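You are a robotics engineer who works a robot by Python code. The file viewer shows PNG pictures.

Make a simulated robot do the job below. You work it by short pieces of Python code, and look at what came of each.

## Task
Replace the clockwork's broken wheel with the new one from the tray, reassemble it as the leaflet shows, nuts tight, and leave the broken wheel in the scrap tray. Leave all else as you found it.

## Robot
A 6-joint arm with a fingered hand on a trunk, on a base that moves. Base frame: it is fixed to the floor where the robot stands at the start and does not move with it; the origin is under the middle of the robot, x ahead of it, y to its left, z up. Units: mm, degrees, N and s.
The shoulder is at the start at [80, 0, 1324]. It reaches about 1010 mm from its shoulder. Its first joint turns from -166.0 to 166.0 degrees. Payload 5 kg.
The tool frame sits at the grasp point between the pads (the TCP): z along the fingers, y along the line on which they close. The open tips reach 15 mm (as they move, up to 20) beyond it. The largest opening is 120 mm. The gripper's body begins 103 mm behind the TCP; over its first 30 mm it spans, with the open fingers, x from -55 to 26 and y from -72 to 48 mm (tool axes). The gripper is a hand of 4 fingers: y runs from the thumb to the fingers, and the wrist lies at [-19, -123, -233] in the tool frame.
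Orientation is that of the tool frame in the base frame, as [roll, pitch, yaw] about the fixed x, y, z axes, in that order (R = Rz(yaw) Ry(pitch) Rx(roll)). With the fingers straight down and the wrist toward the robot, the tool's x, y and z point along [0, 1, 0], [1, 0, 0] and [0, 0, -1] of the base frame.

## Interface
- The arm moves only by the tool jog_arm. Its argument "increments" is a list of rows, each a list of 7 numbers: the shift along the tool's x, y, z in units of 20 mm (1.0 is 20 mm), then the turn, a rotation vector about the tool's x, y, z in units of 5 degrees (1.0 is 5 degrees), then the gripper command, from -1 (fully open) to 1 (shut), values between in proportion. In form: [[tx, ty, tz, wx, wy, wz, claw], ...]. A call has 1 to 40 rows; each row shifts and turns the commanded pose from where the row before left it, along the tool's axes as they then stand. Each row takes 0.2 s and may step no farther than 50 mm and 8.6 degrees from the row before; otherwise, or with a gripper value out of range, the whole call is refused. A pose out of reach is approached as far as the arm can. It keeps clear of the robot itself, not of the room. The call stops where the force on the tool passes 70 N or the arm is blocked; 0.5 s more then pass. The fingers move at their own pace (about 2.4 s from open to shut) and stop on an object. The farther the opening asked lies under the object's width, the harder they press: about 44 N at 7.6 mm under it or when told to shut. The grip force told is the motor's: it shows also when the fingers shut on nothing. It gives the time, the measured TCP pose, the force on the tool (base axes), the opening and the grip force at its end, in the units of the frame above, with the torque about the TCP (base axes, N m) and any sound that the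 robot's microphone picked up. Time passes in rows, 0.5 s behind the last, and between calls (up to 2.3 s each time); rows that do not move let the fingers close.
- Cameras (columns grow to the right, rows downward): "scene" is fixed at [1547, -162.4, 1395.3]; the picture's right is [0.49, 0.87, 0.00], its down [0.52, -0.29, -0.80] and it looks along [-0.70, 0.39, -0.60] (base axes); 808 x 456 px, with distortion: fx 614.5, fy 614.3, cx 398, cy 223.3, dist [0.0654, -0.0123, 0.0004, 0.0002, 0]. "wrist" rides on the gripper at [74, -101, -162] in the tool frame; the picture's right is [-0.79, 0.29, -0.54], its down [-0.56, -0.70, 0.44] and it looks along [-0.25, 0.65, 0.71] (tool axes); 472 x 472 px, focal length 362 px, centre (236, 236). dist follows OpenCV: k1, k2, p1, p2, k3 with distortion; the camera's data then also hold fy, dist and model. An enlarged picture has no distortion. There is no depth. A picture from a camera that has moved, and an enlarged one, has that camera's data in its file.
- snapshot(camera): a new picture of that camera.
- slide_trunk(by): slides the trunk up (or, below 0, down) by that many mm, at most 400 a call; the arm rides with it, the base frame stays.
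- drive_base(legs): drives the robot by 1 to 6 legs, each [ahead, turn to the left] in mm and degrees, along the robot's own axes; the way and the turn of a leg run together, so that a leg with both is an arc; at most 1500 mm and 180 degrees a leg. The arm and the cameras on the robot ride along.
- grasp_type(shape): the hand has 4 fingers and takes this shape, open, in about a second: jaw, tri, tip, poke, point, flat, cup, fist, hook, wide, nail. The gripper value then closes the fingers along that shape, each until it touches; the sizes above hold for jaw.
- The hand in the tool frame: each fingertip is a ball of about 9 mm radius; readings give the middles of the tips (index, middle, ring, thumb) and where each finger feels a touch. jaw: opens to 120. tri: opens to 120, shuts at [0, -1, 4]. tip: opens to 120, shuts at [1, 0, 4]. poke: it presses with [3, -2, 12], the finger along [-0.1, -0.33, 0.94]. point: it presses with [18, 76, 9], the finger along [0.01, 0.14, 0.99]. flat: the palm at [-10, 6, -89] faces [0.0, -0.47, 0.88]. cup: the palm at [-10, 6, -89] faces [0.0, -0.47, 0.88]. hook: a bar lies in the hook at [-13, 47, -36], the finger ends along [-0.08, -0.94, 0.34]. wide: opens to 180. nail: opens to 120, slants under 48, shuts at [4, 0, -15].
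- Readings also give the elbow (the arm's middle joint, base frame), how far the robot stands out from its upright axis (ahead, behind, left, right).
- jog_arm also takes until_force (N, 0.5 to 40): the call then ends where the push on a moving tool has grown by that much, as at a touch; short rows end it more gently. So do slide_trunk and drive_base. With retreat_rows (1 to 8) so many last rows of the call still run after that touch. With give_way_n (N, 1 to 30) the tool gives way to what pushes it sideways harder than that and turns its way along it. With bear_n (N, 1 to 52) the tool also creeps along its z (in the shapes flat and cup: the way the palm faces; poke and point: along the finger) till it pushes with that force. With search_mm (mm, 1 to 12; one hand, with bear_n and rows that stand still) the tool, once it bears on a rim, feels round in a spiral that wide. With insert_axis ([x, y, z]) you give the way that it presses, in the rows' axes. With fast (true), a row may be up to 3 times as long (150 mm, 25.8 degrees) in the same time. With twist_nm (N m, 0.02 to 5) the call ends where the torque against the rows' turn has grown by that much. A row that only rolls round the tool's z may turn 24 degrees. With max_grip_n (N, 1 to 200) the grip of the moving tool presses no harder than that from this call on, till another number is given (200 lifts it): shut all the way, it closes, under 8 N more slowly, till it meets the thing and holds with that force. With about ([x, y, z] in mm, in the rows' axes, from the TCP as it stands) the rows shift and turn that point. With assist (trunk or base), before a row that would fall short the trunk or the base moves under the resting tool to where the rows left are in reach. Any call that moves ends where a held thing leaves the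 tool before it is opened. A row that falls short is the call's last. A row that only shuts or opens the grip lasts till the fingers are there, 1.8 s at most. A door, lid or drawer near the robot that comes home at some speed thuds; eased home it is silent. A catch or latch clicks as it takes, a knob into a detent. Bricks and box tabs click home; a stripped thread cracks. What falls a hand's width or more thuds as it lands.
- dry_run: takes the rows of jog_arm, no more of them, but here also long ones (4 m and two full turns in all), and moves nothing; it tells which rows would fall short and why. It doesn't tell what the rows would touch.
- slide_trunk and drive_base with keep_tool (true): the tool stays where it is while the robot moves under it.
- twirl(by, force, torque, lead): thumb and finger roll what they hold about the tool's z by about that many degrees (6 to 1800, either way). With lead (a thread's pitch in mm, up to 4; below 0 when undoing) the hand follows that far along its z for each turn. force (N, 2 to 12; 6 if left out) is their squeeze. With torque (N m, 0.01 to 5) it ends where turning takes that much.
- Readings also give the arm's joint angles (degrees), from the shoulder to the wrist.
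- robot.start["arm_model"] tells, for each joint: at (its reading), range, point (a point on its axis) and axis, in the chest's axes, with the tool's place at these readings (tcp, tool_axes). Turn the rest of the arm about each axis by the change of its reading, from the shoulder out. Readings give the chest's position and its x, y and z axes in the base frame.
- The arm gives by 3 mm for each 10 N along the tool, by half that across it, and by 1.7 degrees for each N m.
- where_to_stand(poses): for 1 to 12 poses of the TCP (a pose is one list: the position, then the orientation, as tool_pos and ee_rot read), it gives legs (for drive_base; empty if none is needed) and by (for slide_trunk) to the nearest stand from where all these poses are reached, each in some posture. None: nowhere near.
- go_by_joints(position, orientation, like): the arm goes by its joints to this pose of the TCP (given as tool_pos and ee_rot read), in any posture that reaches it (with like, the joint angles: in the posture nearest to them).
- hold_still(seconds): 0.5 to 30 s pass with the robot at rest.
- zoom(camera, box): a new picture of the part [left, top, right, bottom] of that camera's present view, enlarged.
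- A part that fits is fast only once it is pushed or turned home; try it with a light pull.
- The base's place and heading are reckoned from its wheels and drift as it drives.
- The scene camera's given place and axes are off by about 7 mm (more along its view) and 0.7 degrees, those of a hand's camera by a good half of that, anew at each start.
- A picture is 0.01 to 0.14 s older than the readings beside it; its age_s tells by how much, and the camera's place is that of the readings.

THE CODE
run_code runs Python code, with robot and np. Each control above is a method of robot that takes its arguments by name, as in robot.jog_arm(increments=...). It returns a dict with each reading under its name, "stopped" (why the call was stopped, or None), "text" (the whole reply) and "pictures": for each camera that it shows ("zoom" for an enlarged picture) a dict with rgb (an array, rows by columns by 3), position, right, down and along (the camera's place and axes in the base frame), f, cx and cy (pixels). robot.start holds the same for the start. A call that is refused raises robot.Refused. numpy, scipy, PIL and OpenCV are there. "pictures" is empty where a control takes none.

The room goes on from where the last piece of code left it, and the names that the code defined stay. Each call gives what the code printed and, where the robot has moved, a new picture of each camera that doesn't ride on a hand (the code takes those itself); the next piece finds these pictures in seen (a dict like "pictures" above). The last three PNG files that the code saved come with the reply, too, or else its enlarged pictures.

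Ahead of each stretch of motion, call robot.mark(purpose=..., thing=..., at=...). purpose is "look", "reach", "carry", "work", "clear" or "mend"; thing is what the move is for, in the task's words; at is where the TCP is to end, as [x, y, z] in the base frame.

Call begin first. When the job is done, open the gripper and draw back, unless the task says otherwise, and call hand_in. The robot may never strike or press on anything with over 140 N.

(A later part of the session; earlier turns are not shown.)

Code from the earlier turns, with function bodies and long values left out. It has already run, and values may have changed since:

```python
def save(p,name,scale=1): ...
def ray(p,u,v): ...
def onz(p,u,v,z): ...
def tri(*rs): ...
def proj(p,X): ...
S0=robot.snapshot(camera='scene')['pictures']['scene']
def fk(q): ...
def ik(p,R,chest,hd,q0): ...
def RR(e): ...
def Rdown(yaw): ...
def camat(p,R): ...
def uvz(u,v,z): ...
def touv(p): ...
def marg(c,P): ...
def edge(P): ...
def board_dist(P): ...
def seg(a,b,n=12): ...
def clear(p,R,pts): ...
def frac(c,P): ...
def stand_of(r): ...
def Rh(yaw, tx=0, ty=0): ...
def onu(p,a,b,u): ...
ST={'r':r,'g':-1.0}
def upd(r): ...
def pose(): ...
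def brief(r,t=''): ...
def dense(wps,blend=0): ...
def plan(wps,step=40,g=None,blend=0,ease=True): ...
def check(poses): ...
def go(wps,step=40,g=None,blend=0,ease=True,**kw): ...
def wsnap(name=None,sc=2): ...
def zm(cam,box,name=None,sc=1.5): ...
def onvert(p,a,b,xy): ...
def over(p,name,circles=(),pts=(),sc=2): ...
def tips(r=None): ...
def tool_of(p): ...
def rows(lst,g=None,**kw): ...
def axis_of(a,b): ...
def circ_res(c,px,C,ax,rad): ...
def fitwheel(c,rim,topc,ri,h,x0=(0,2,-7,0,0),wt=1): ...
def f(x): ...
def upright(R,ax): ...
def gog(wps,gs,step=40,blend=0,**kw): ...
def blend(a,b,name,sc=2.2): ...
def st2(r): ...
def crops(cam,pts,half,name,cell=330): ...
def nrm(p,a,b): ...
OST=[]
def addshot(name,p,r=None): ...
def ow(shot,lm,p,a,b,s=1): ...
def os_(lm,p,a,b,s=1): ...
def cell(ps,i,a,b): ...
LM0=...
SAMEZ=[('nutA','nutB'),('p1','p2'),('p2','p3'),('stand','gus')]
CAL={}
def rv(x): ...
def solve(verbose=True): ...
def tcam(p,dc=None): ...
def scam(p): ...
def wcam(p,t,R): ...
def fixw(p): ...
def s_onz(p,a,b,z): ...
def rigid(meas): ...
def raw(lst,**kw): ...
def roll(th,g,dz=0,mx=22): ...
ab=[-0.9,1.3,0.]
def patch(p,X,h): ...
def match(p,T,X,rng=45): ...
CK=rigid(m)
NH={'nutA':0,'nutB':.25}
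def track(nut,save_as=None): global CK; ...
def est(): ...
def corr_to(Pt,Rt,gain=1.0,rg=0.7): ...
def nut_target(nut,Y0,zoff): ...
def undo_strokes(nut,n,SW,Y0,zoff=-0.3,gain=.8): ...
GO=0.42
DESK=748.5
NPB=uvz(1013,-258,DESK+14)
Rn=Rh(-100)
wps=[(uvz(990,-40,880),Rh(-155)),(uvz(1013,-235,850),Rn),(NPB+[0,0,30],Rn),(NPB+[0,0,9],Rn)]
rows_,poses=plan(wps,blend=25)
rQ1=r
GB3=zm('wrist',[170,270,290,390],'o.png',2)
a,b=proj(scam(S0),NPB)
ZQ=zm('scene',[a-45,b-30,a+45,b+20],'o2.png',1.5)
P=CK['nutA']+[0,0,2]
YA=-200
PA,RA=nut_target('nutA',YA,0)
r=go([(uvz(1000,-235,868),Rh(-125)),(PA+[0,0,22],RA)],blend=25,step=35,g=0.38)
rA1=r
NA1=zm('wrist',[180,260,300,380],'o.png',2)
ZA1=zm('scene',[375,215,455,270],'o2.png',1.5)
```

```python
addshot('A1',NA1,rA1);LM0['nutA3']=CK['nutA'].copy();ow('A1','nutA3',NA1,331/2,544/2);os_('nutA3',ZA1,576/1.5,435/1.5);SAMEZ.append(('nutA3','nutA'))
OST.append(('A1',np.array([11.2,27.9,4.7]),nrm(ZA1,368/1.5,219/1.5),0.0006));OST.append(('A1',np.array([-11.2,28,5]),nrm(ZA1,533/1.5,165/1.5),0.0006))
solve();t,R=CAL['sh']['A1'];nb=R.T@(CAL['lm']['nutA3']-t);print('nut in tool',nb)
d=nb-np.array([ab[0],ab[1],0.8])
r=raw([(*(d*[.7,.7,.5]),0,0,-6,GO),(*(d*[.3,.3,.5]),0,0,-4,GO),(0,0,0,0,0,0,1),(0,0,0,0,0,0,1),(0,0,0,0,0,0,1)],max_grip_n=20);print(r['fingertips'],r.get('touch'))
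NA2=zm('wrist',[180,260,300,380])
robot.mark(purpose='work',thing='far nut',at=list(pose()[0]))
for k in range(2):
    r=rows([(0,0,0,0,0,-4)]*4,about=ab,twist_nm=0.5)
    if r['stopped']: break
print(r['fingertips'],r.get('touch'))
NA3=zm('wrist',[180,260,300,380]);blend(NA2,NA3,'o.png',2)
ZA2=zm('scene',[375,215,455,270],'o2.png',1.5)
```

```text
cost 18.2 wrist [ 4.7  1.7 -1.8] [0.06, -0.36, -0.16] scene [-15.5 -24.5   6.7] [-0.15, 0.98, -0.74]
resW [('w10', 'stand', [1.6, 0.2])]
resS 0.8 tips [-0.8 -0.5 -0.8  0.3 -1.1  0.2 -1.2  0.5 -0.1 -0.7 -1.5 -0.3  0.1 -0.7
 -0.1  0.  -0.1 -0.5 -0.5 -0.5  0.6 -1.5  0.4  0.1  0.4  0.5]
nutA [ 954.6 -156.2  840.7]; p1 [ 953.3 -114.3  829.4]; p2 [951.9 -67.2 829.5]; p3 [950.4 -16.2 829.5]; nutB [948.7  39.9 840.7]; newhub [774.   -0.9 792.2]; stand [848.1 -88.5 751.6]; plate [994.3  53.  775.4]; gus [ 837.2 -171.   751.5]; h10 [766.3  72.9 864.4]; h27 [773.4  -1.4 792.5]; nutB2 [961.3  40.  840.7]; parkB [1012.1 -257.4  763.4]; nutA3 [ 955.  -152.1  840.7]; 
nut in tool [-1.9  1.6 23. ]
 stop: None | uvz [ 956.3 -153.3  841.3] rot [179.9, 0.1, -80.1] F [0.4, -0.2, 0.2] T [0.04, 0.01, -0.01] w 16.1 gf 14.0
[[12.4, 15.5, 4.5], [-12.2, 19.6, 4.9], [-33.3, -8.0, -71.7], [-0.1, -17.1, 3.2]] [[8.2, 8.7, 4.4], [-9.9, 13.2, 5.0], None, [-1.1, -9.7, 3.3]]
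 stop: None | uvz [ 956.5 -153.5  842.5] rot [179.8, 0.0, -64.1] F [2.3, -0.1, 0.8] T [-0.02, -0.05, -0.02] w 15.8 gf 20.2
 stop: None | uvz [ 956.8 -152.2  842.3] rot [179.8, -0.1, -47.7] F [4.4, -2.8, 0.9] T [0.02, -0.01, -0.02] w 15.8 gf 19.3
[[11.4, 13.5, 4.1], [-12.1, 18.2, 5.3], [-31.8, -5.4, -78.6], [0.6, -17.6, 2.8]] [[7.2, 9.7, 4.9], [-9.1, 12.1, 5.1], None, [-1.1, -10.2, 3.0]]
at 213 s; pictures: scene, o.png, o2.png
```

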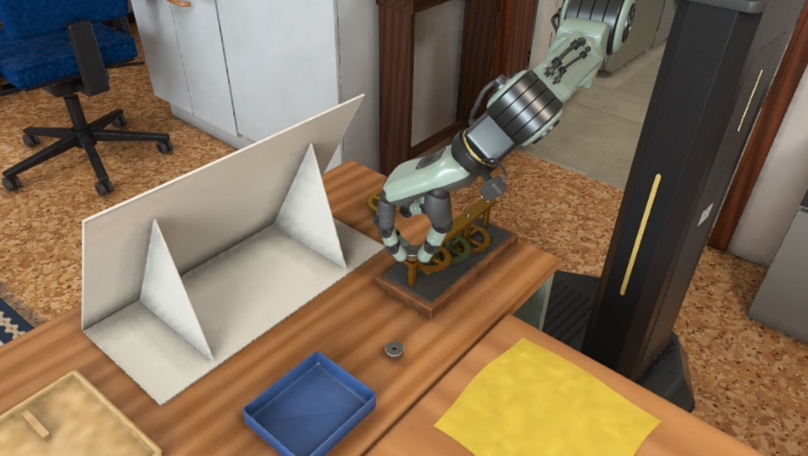

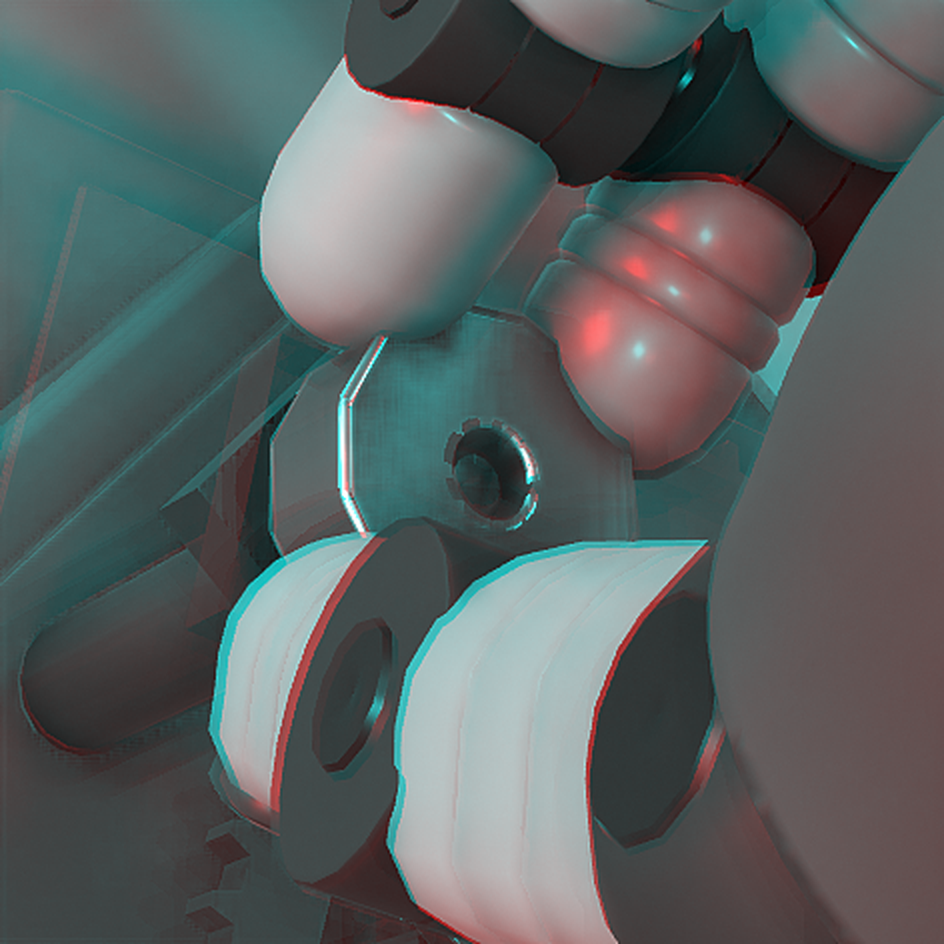

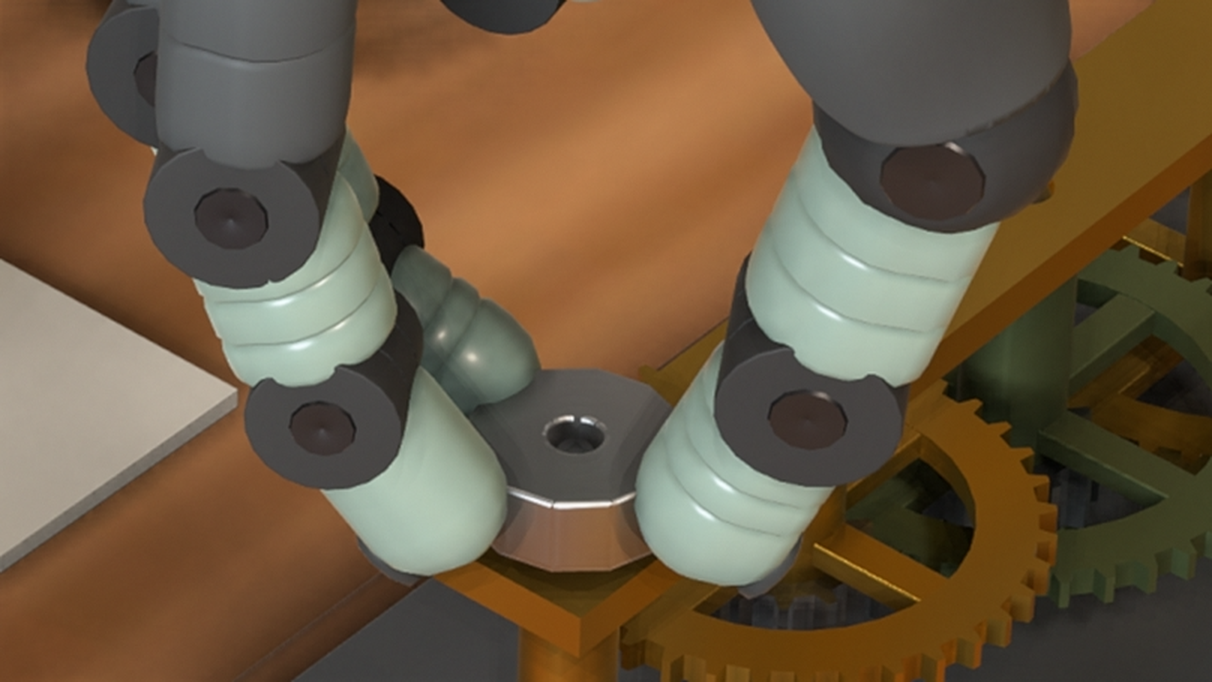

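```python
L0={k:v.copy() for k,v in CAL['lm'].items()}
p_,R_=pose();dF=R_.T@np.array([4.4,-2.8,0])/4
SWA=128
back=roll(SWA,GO);back[-1]=(0,0,1,0,0,back[-1][5],GO);back[-2]=(0,0,1,0,0,back[-2][5],GO)
r=raw([(*dF,0,0,-5,1)]+roll(-81,1,dz=-1,mx=12),about=ab,max_grip_n=10);print(r['fingertips'],r.get('touch'))
ZE=zm('scene',[300,40,560,300],'o.png',1.3)
r=raw([(0,0,0,0,0,0,GO),(0,0,-2.5,0,0,0,GO)]+back,about=ab)
track('nutA','o2.png')
```

```text
stop: None | uvz [ 958.7 -149.3  843.5] rot [-180.0, 0.2, 37.9] F [0.0, 4.8, 0.2] T [0.04, 0.0, -0.02] w 15.7 gf 9.9
[[10.3, 14.8, 4.5], [-12.1, 18.2, 5.3], [-31.8, -5.4, -78.6], [0.4, -17.9, 3.2]] [[7.1, 9.3, 4.1], [-9.8, 11.5, 5.1], None, [-1.4, -10.6, 4.5]]
 stop: None | uvz [ 956.6 -152.8  842.7] rot [-179.9, -0.4, -90.0] F [0.0, 0.0, -0.3] T [-0.01, 0.04, 0.0] w 35.0 gf 0.1
   nutA rise 0.22 side 0.15 match 0.90 pins [0.35, 0.98, 0.98] stud [ 955.  -151.9  840.7] moved 1.25
at 220 s; pictures: scene, o.png, o2.png
```

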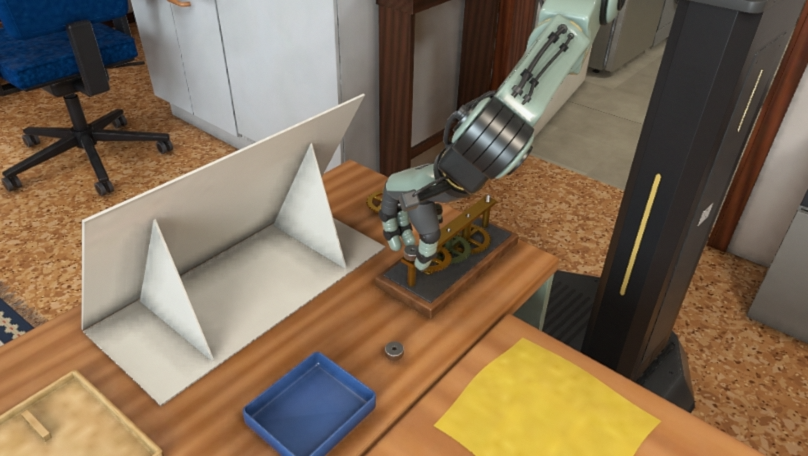

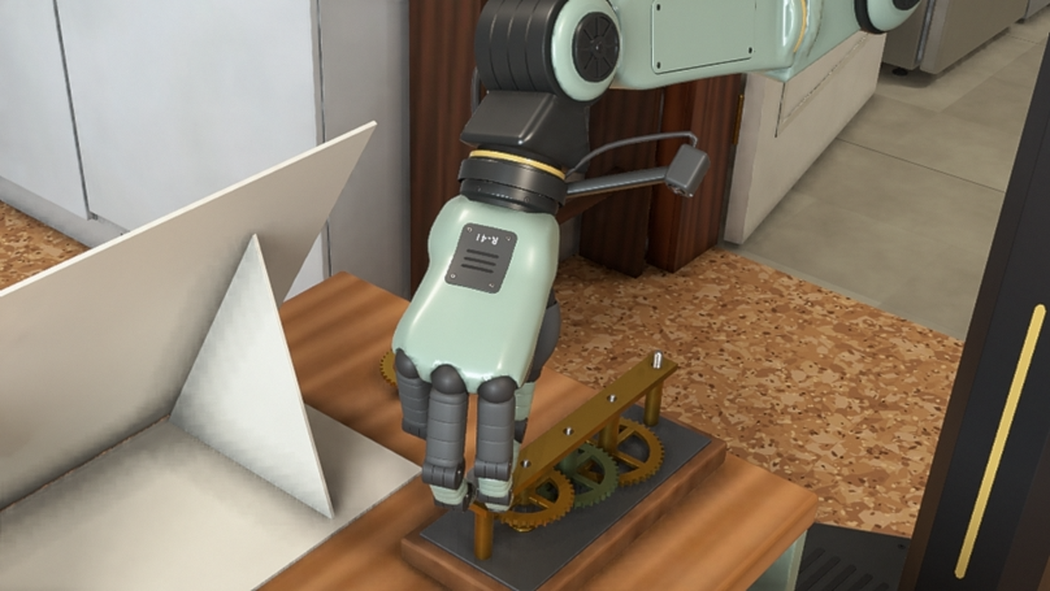

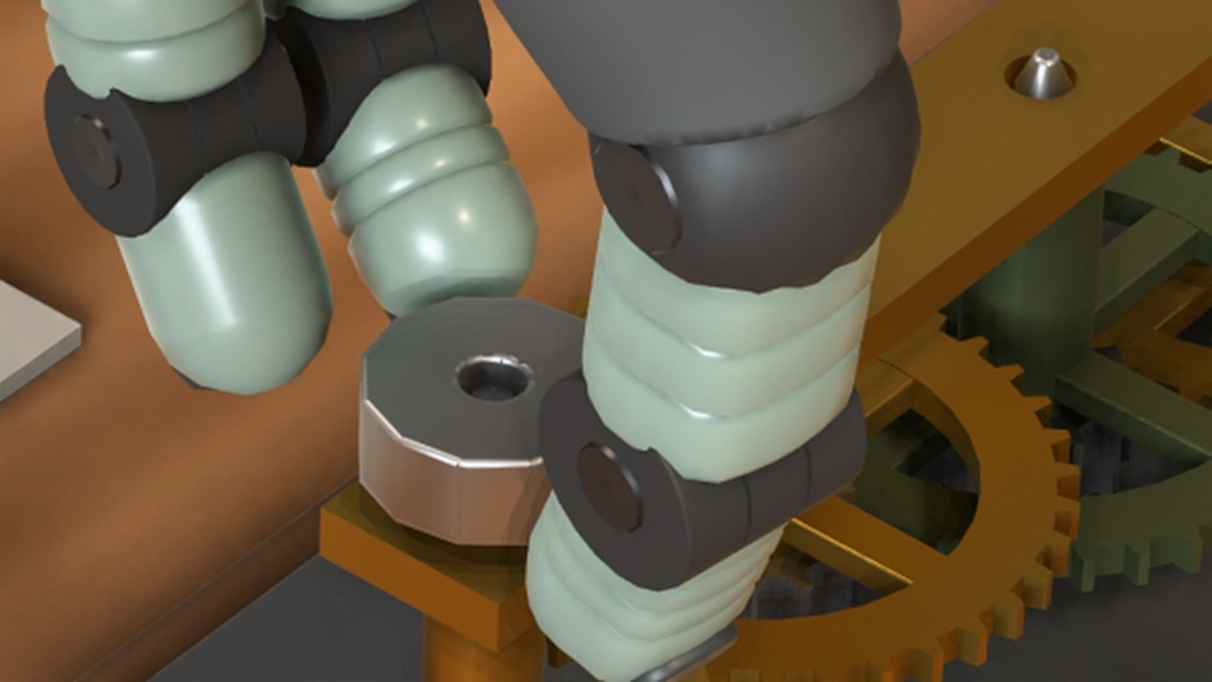

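```python
def nut_target(nut,Y0,zoff):
    Rt=Rh(Y0);P=CK[nut]-Rt@np.array(ab);P[2]=max(CK[nut][2]+NH[nut]+zoff,CK[nut][2]+2.0);return P,Rt
for k in range(10):
    if NH['nutA']>3.3: break
    h0=NH['nutA'];undo_strokes('nutA',1,SWA,YA,gain=.7)
    if abs(NH['nutA']-h0-SWA/360)>.22 or ST['r']['stopped']: break
```

```text
corr [-0.3  0.7  0.1] [-0.1 -0.3  0. ]
 stop: None | uvz [ 957.2 -151.2  843.2] rot [179.7, -0.4, -90.2] F [-0.7, -0.3, 0.4] T [0.01, -0.02, -0.02] w 35.0 gf 0.0
   nutA rise 0.58 side 0.12 match 0.88 pins [0.35, 0.98, 0.98] stud [ 955.  -151.9  840.7] moved 0.03
corr [0.2 0.3 0.1] [ 0.2 -0.3 -0.1]
 stop: None | uvz [ 956.1 -153.4  844.2] rot [-180.0, 0.5, -90.0] F [-0.2, 0.7, 0.2] T [0.01, -0.03, -0.01] w 34.9 gf 0.1
   nutA rise 0.93 side 0.01 match 0.94 pins [0.35, 0.98, 0.98] stud [ 955.  -151.9  840.7] moved 0.02
corr [-1.2  0.4  0.8] [ 0.   0.3 -0. ]
 stop: None | uvz [ 956.6 -152.2  843.7] rot [-179.8, -0.2, -89.9] F [-0.2, 0.5, 0.4] T [-0.01, -0.01, -0.03] w 36.9 gf 0.1
   nutA rise 1.20 side 0.14 match 0.88 pins [0.35, 0.98, 0.98] stud [ 955.  -151.9  840.7] moved 0.01
corr [-0.  -0.2  0.6] [-0.1 -0.1  0.1]
 stop: None | uvz [ 955.5 -152.3  842.2] rot [179.8, -0.2, -90.1] F [0.0, -0.6, -0.6] T [0.02, -0.03, 0.0] w 36.1 gf 0.0
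   nutA rise 1.55 side 0.11 match 0.84 pins [0.35, 0.98, 0.98] stud [ 955.  -151.9  840.7] moved 0.0
corr [-0.1 -0.2  0. ] [ 0.1 -0.2 -0.1]
 stop: None | uvz [ 955.9 -152.8  844.2] rot [-179.8, 0.2, -89.7] F [-0.3, 0.4, -0.2] T [0.02, -0.01, 0.01] w 36.0 gf 0.1
   nutA rise 1.93 side 0.06 match 0.91 pins [0.35, 0.98, 0.98] stud [ 955.2 -151.9  840.7] moved 0.22
corr [-0.4 -0.1  1.3] [-0.1  0.1  0.2]
 stop: None | uvz [ 958.4 -151.8  843.6] rot [-179.9, 0.1, -89.9] F [-0.8, -0.9, -0.4] T [0.02, 0.0, 0.01] w 33.8 gf 0.1
   nutA rise 2.21 side 0.20 match 0.83 pins [0.35, 0.98, 0.98] stud [ 955.2 -151.9  840.7] moved 0.04
corr [0.4 0.9 0.6] [-0.   0.1  0.1]
 stop: None | uvz [ 955.2 -152.2  844.1] rot [179.9, -0.1, -89.7] F [0.2, 0.1, -0.1] T [0.01, 0.02, 0.02] w 34.4 gf 0.0
   nutA rise 2.58 side 0.11 match 0.85 pins [0.35, 0.98, 0.98] stud [ 955.2 -151.9  840.7] moved 0.04
corr [-0.7 -0.8  0.4] [ 0.1 -0.1  0.2]
 stop: None | uvz [ 956.3 -152.1  842.3] rot [179.9, 0.2, -90.4] F [-0.3, -0.5, 0.3] T [-0.01, 0.01, 0.0] w 35.7 gf 0.1
   nutA rise 2.94 side 0.08 match 0.89 pins [0.35, 0.98, 0.98] stud [ 955.2 -151.9  840.7] moved 0.01
corr [ 0.2  0.1 -0.2] [ 0.1  0.1 -0.3]
 stop: None | uvz [ 956.3 -152.6  841.7] rot [-179.8, 0.1, -89.8] F [-0.1, -0.1, -0.3] T [0.02, 0.01, 0.01] w 34.7 gf 0.0
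   nutA rise 3.24 side 0.10 match 0.82 pins [0.35, 0.98, 0.98] stud [ 955.2 -151.9  840.7] moved 0.01
corr [ 0.3  0.5 -1.3] [-0.1  0.1  0.1]
 stop: None | uvz [ 955.2 -151.8  845.9] rot [179.9, 0.0, -89.7] F [-0.1, 0.4, -0.4] T [0.01, -0.04, -0.01] w 35.4 gf 0.1
   nutA rise 3.60 side 0.01 match 0.88 pins [0.58, 0.98, 0.98] stud [ 955.2 -151.9  840.7] moved 0.04
at 291 s; pictures: scene, o2.png
```

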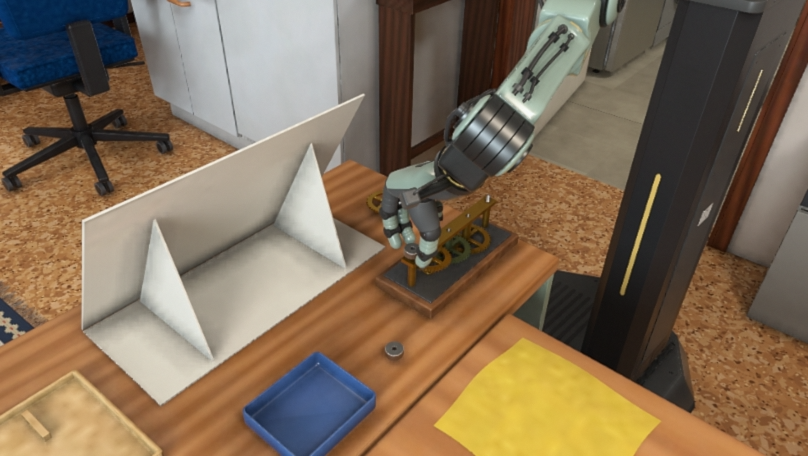

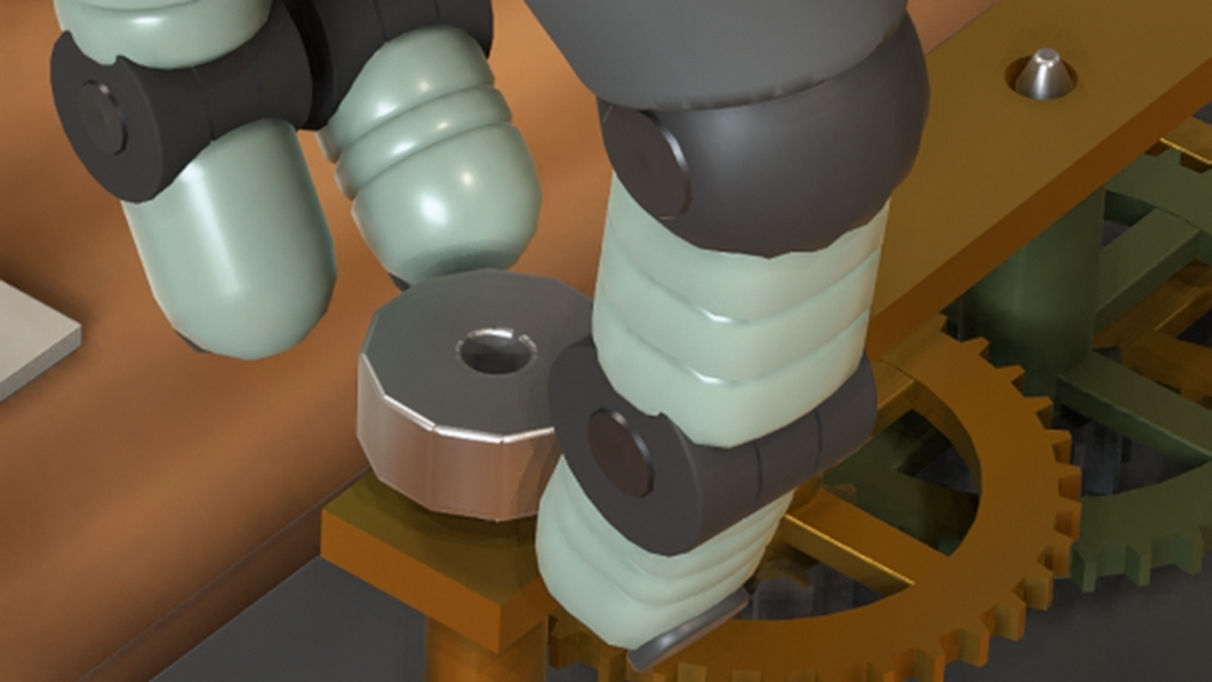

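```python
d,w=corr_to(*nut_target('nutA',YA,-0.3),gain=.7);print(d,w)
r=raw([(*d,*w,GO),(0,0,0,0,0,0,1)]+roll(-100,1,dz=-.8,mx=13),about=ab,max_grip_n=10)
NPA=uvz(921,-257,763.4)
robot.mark(purpose='carry',thing='far nut',at=list(NPA))
r=rows([(0,0,-2)]*3+[(0,0,-3)]*4,until_force=3.5);print(r['fingertips'],r.get('touch'))
GA1=zm('wrist',[180,260,300,380],'o.png',2)
ZA9=zm('scene',[375,215,455,270],'o2.png',1.5)
```

```text
[ 0.6 -0.6  1.2] [0.1 0.  0.2]
 stop: None | uvz [ 955.6 -150.3  844.9] rot [179.8, 0.0, 9.9] F [-1.3, -1.1, -1.1] T [-0.02, -0.02, -0.03] w 17.2 gf 7.1
 stop: stopped in row 3: the force on the tool changed by as much as was asked; the commanded pose now lies on the row's line, as far along as the tool got | uvz [ 957.3 -150.7  846.9] rot [179.7, 0.0, 9.9] F [0.4, 0.4, -0.1] T [-0.02, -0.02, -0.02] w 16.4 gf 9.4
[[12.0, 15.7, 4.3], [-12.4, 17.2, 4.9], [-33.1, -4.4, -77.8], [-0.1, -19.6, 3.2]] [[7.2, 9.8, 6.0], [-8.6, 10.2, 4.8], None, [-2.2, -12.1, 3.6]]
at 297 s; pictures: scene, o.png, o2.png
```

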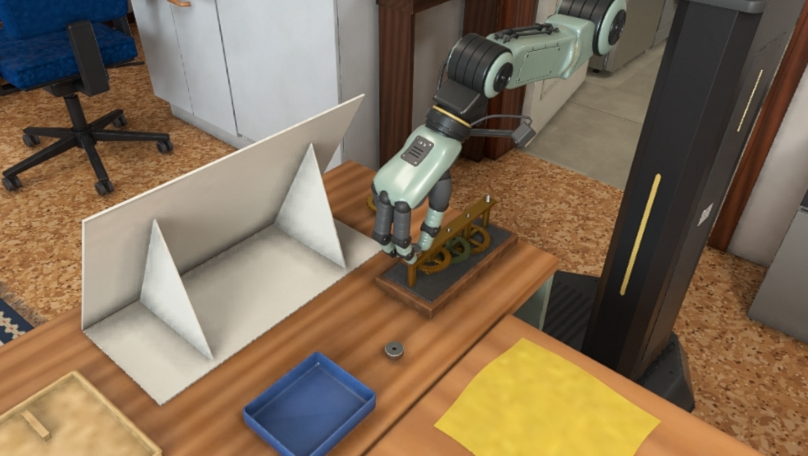

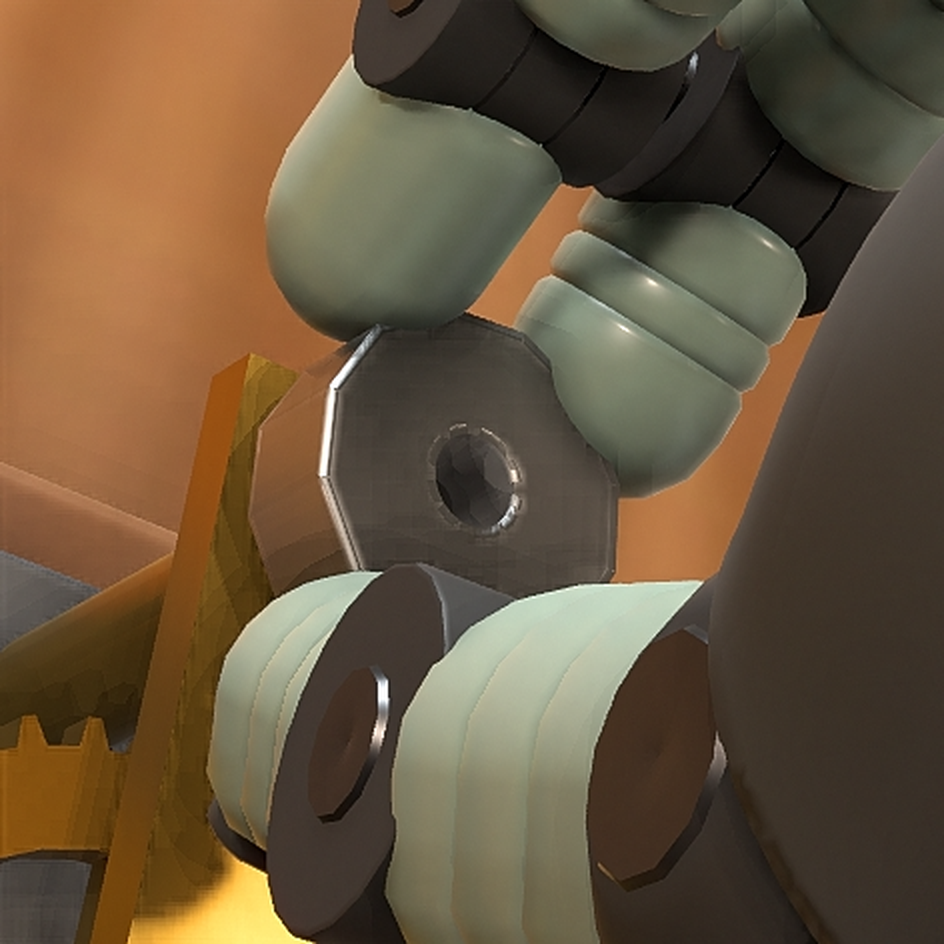

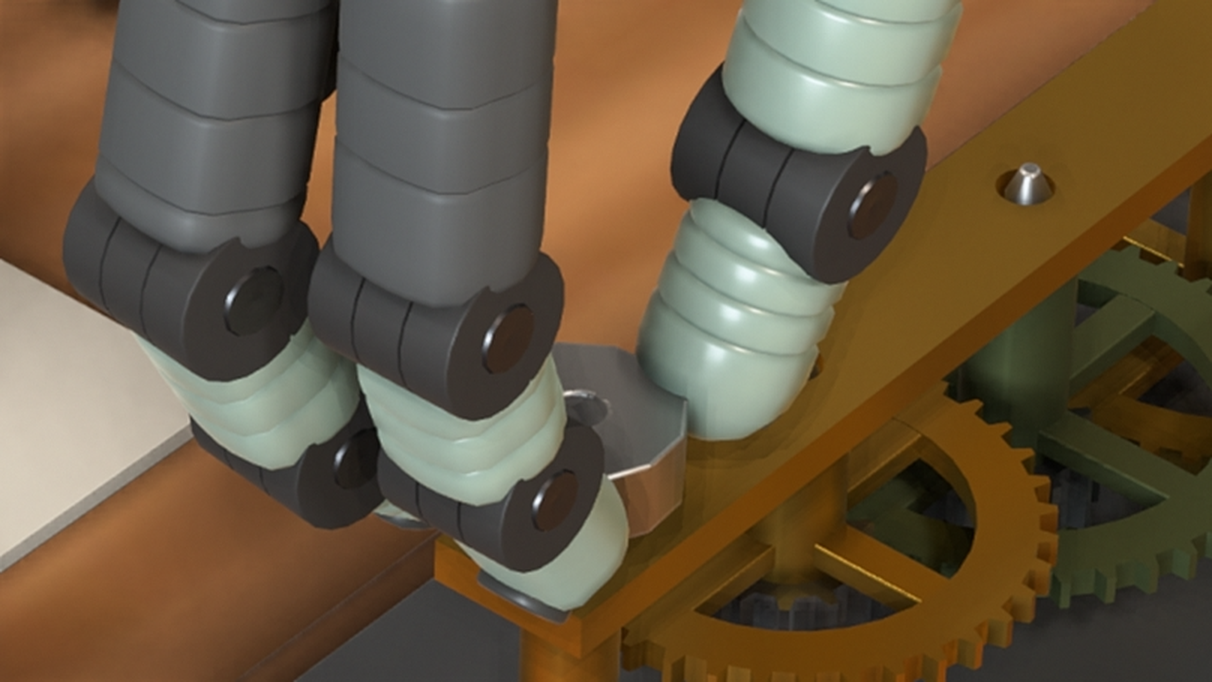

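```python
robot.mark(purpose='work',thing='far nut',at=list(pose()[0]))
r=raw(roll(-30,1,dz=-.1,mx=12),about=ab)
robot.mark(purpose='carry',thing='far nut',at=list(NPA))
r=rows([(0,0,-1.5)]*3+[(0,0,-3)]*4,until_force=2.5);print(r['fingertips'],r.get('touch'))
GA1=zm('wrist',[180,260,300,380],'o.png',2)
ZA9=zm('scene',[375,215,455,270],'o2.png',1.5)
```

```text
stop: None | uvz [ 956.7 -148.9  846.8] rot [179.8, 0.0, 40.0] F [1.3, -1.1, 0.0] T [-0.02, -0.05, 0.02] w 17.9 gf 6.8
 stop: None | uvz [ 954.6 -148.4  863.4] rot [179.8, 0.1, 39.8] F [-0.6, 0.2, 0.1] T [-0.01, -0.03, -0.03] w 16.5 gf 6.6
[[11.6, 15.0, 5.6], [-11.6, 17.3, 4.5], [-33.1, -4.4, -77.8], [-0.1, -19.6, 3.2]] [[6.6, 9.6, 4.7], [-8.7, 10.5, 4.8], None, [-1.7, -13.6, 3.2]]
at 300 s; pictures: scene, o.png, o2.png
```

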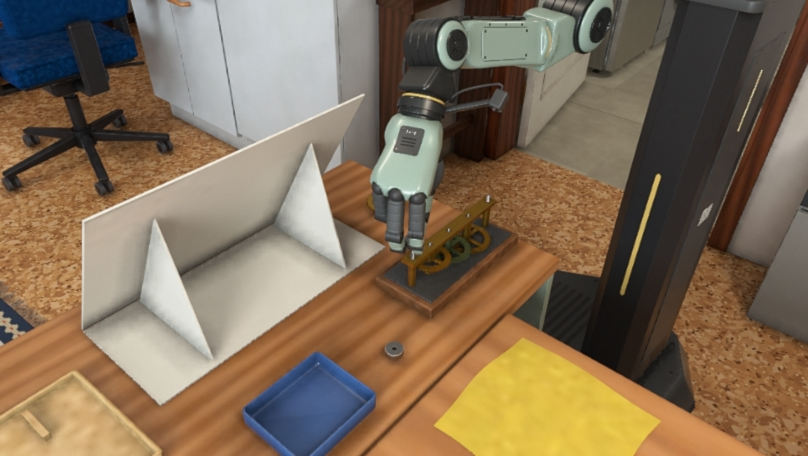

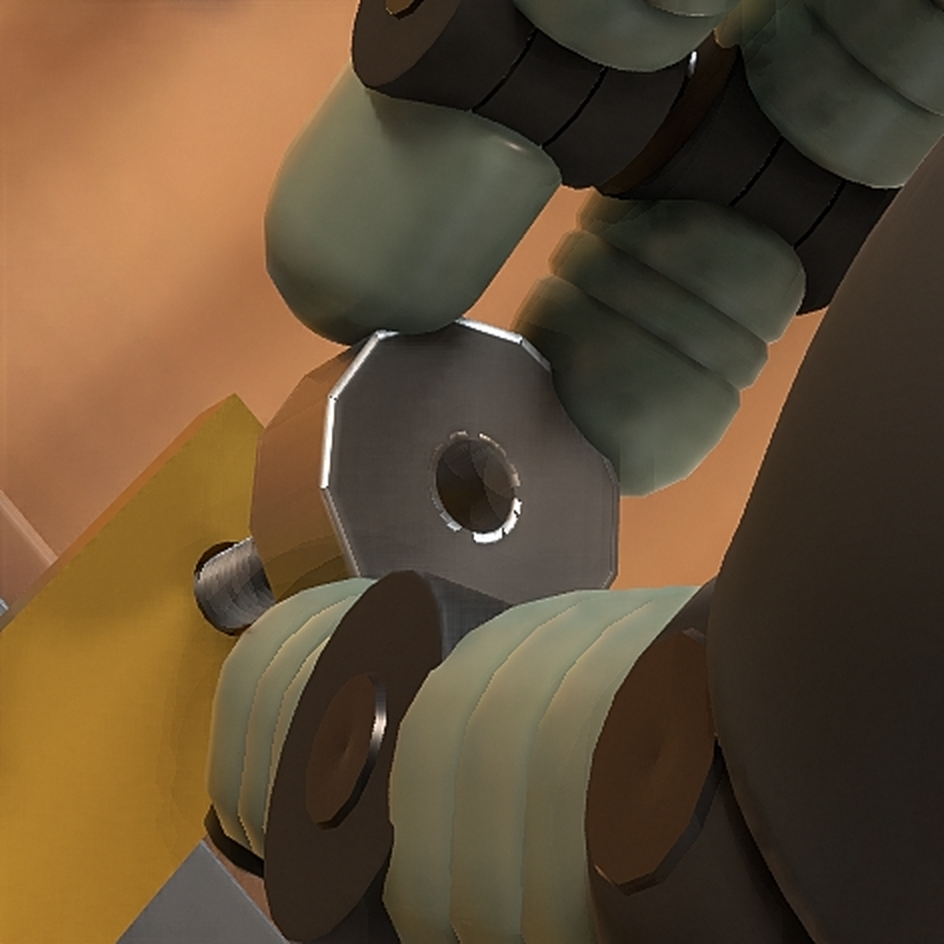

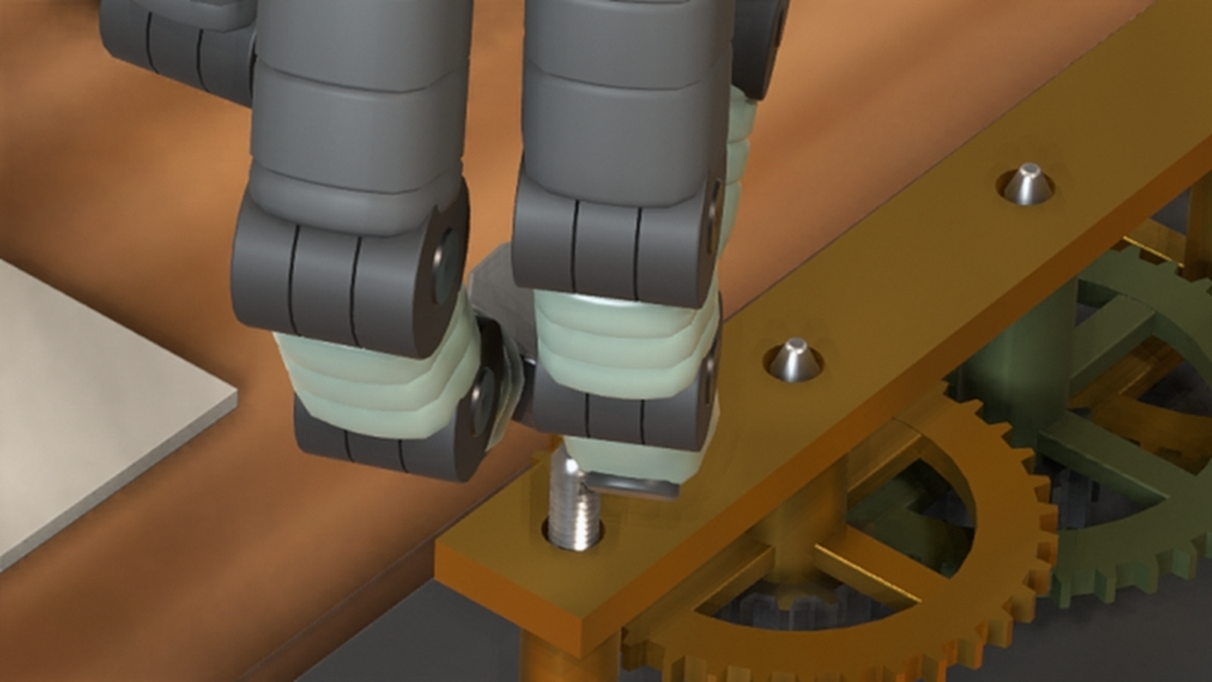

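```python
Rn2=Rh(-115)
wps=[(uvz(950,-185,870),Rh(-92)),(NPA+uvz(2,4,70),Rn2),(NPA+[0,0,30],Rn2),(NPA+[0,0,9],Rn2)]
rows_,poses=plan(wps,blend=15);check(poses+[(NPA,Rn2)])
r=go(wps,blend=15,step=30)
r=rows([(0,0,2)]*8,until_force=2);print(r['fingertips'],r.get('touch'))
if r['stopped']:
    robot.mark(purpose='clear',thing='far nut',at=list(pose()[0]+[0,0,30]))
    r=raw([(0,0,0,0,0,0,GO),(0,0,-8,0,0,0,GO),(0,0,-22,0,0,0,GO)]);rQ2=r
GA3=zm('wrist',[170,270,290,390],'o.png',2)
a,b=proj(scam(S0),NPA);ZQ2=zm('scene',[a-45,b-30,a+45,b+20],'o2.png',1.5)
```

```text
err,clear,elbow,wrist [(0, 54, 88, -68), (0, 62, 87, -67), (0, 64, 86, -66), (0, 62, 83, -64), (0, 59, 76, -61), (0, 58, 69, -59), (0, 61, 59, -55), (0, 79, 49, -48), (0, 86, 44, -44), (0, 89, 41, -42)]
 stop: None | uvz [ 920.9 -256.9  770.1] rot [-179.9, 0.0, -4.6] F [0.1, -0.5, -0.9] T [0.03, -0.01, 0.05] w 17.0 gf 7.3
 stop: stopped in row 4: the force on the tool changed by as much as was asked; the commanded pose now lies on the row's line, as far along as the tool got | uvz [ 921.5 -258.2  766.2] rot [-179.9, 0.0, -4.6] F [0.0, -0.4, 1.3] T [-0.05, 0.02, -0.03] w 17.6 gf 6.8
[[11.1, 16.7, 3.9], [-10.6, 17.4, 5.2], [-33.1, -4.4, -77.8], [-0.1, -19.6, 3.2]] [[8.5, 9.8, 4.6], [-9.1, 11.4, 4.8], None, [-1.7, -13.4, 3.6]]
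 stop: None | uvz [ 923.2 -258.8  796.1] rot [180.0, 0.0, -4.6] F [-0.4, 0.1, -1.1] T [0.01, 0.02, 0.02] w 34.9 gf 0.1
at 306 s; pictures: scene, o.png, o2.png
```

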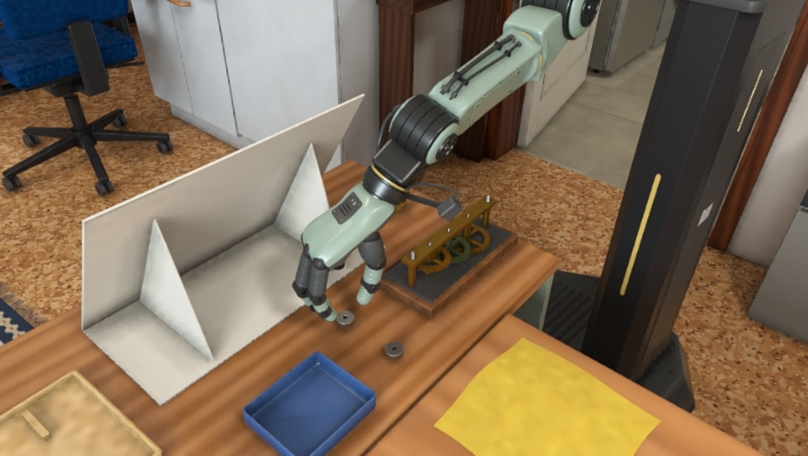

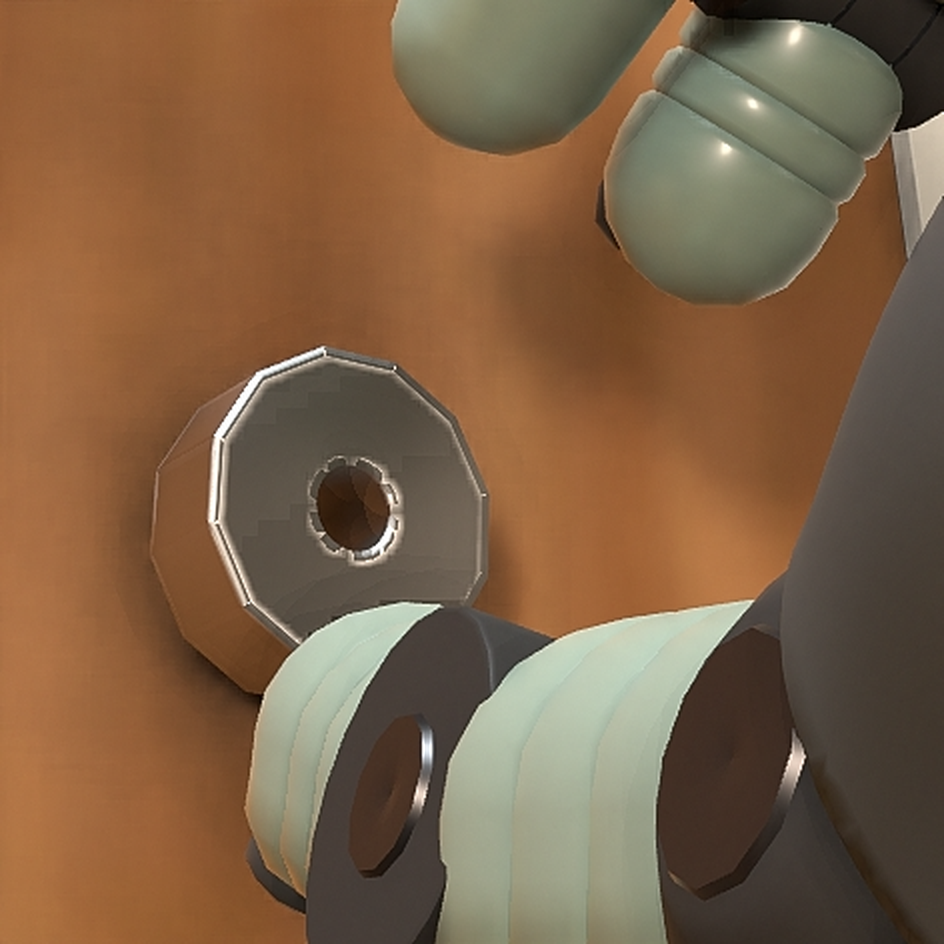

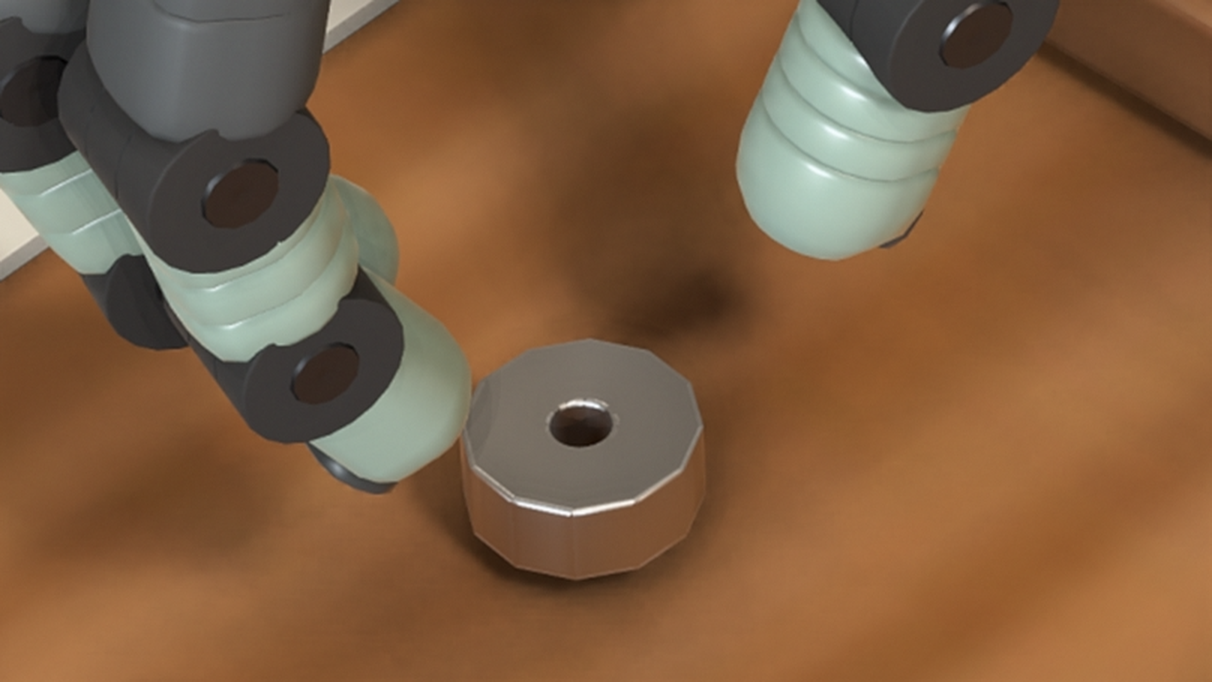

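```python
addshot('Q2',GA3,rQ2);LM0['parkA']=NPA.copy();ow('Q2','parkA',GA3,352/2,508/2);os_('parkA',ZQ2,582/1.5,423/1.5);SAMEZ.append(('parkA','parkB'))
def line_yaw():
    d=touv(CK['nutB'])-touv(CK['nutA']);return np.degrees(np.arctan2(d[1],d[0]))-90
BC=(CK['nutA']+CK['nutB'])/2;BC[2]=824.2;YBR=-180+line_yaw();RBR=Rh(YBR,-2);print(touv(BC),YBR)
PBR=BC-RBR@np.array([0,0,4.1])
robot.mark(purpose='reach',thing='bridge',at=list(PBR))
wps=[(uvz(930,-235,868),Rh(-125)),(uvz(950,-100,868),Rh(-168,-1)),(PBR+[0,0,24],RBR)]
rows_,poses=plan(wps,blend=20);check(poses[::2]+[(PBR,RBR),(PBR+[0,0,45],RBR)])
r=go(wps,blend=20,step=35,g=0.36);rC1=r
WC1=wsnap('w.png')
ZC1=zm('scene',[385,180,505,265],'o2.png',1.5);print(r['fingertips'])
```

```text
[955.9 -53.8 824.2] -180.36606417299743
err,clear,elbow,wrist [(0, 69, 57, -54), (0, 50, 72, -71), (0, 59, 78, -81), (0, 68, 81, -91), (0, 80, 83, -101), (0, 99, 83, -107), (0, 109, 80, -104), (0, 93, 87, -110)]
 stop: None | uvz [958.  -52.4 851.1] rot [178.0, 0.0, -70.3] F [0.1, -0.7, 0.3] T [-0.02, -0.03, -0.01] w 39.1 gf 0.1
[[11.3, 28.1, 5.1], [-11.4, 27.8, 4.9], [-33.5, -7.5, -64.9], [0.2, -28.2, 3.0]]
at 309 s; pictures: scene, w.png, o2.png
```

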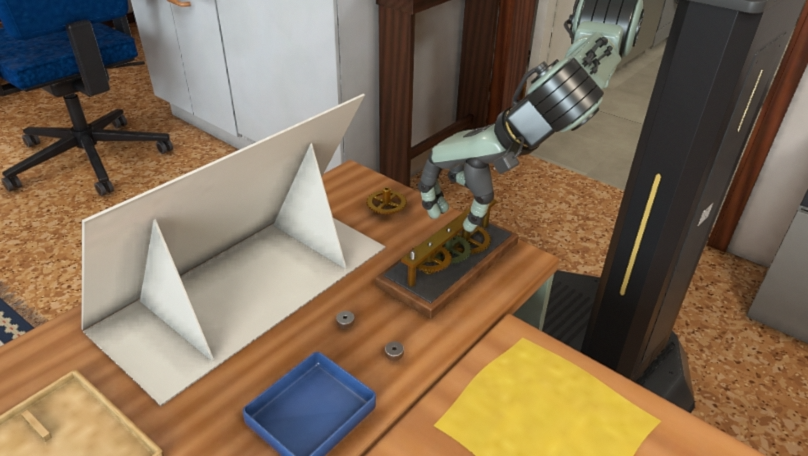

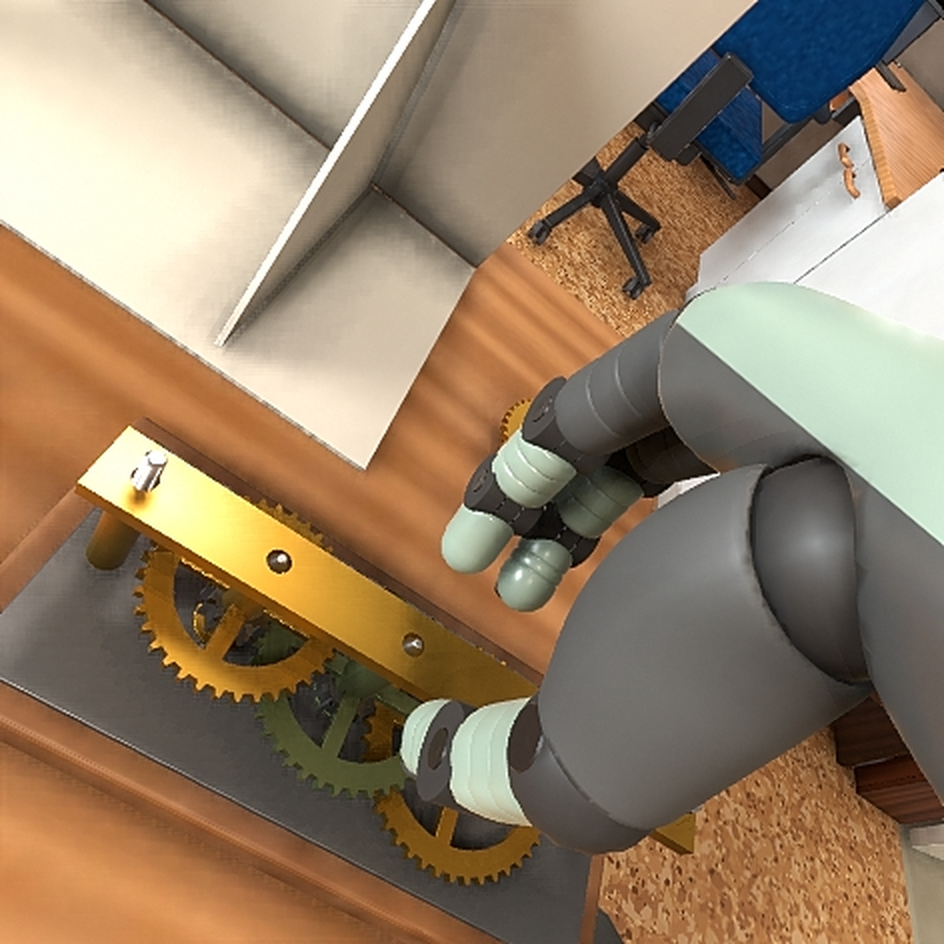

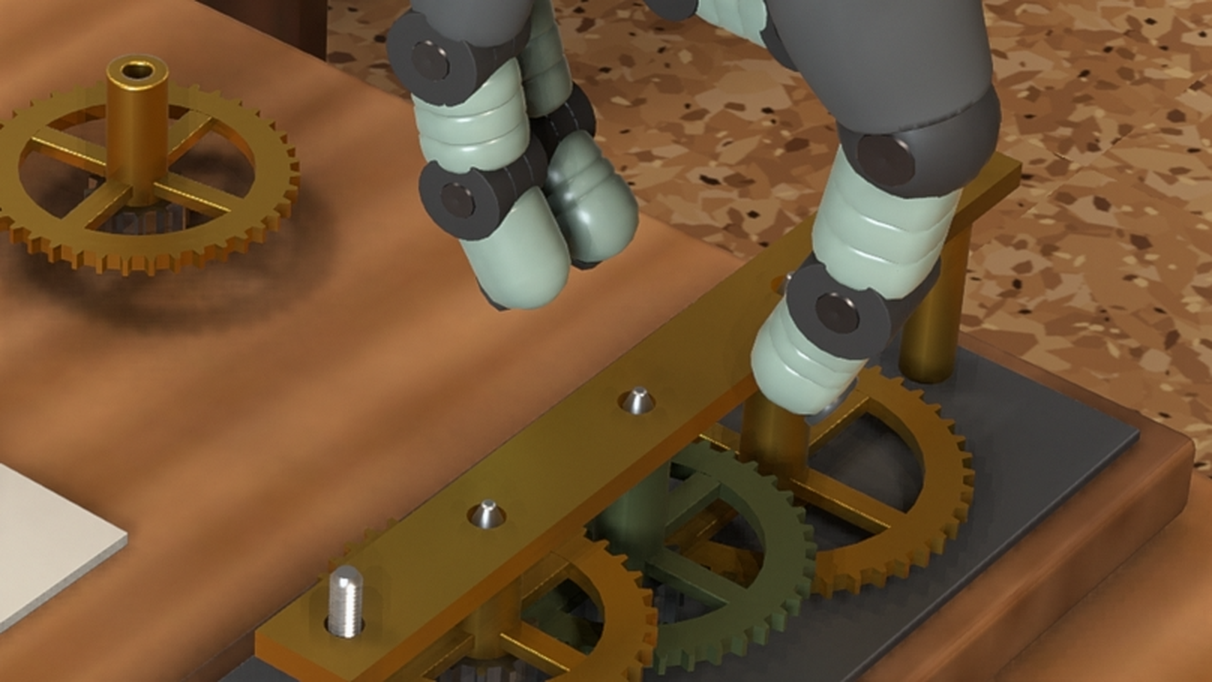

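```python
cw=crops('wrist',[(78,232),(141,279),(208,321),(183,234),(111,173),(52,228)],20,'cw.png')
cs=crops('scene',[(412,253),(431,242),(450,228),(409,259),(513,237),(494,200)],12,'cs.png')
```

```text
at 309 s; pictures: cw.png, cs.png
```

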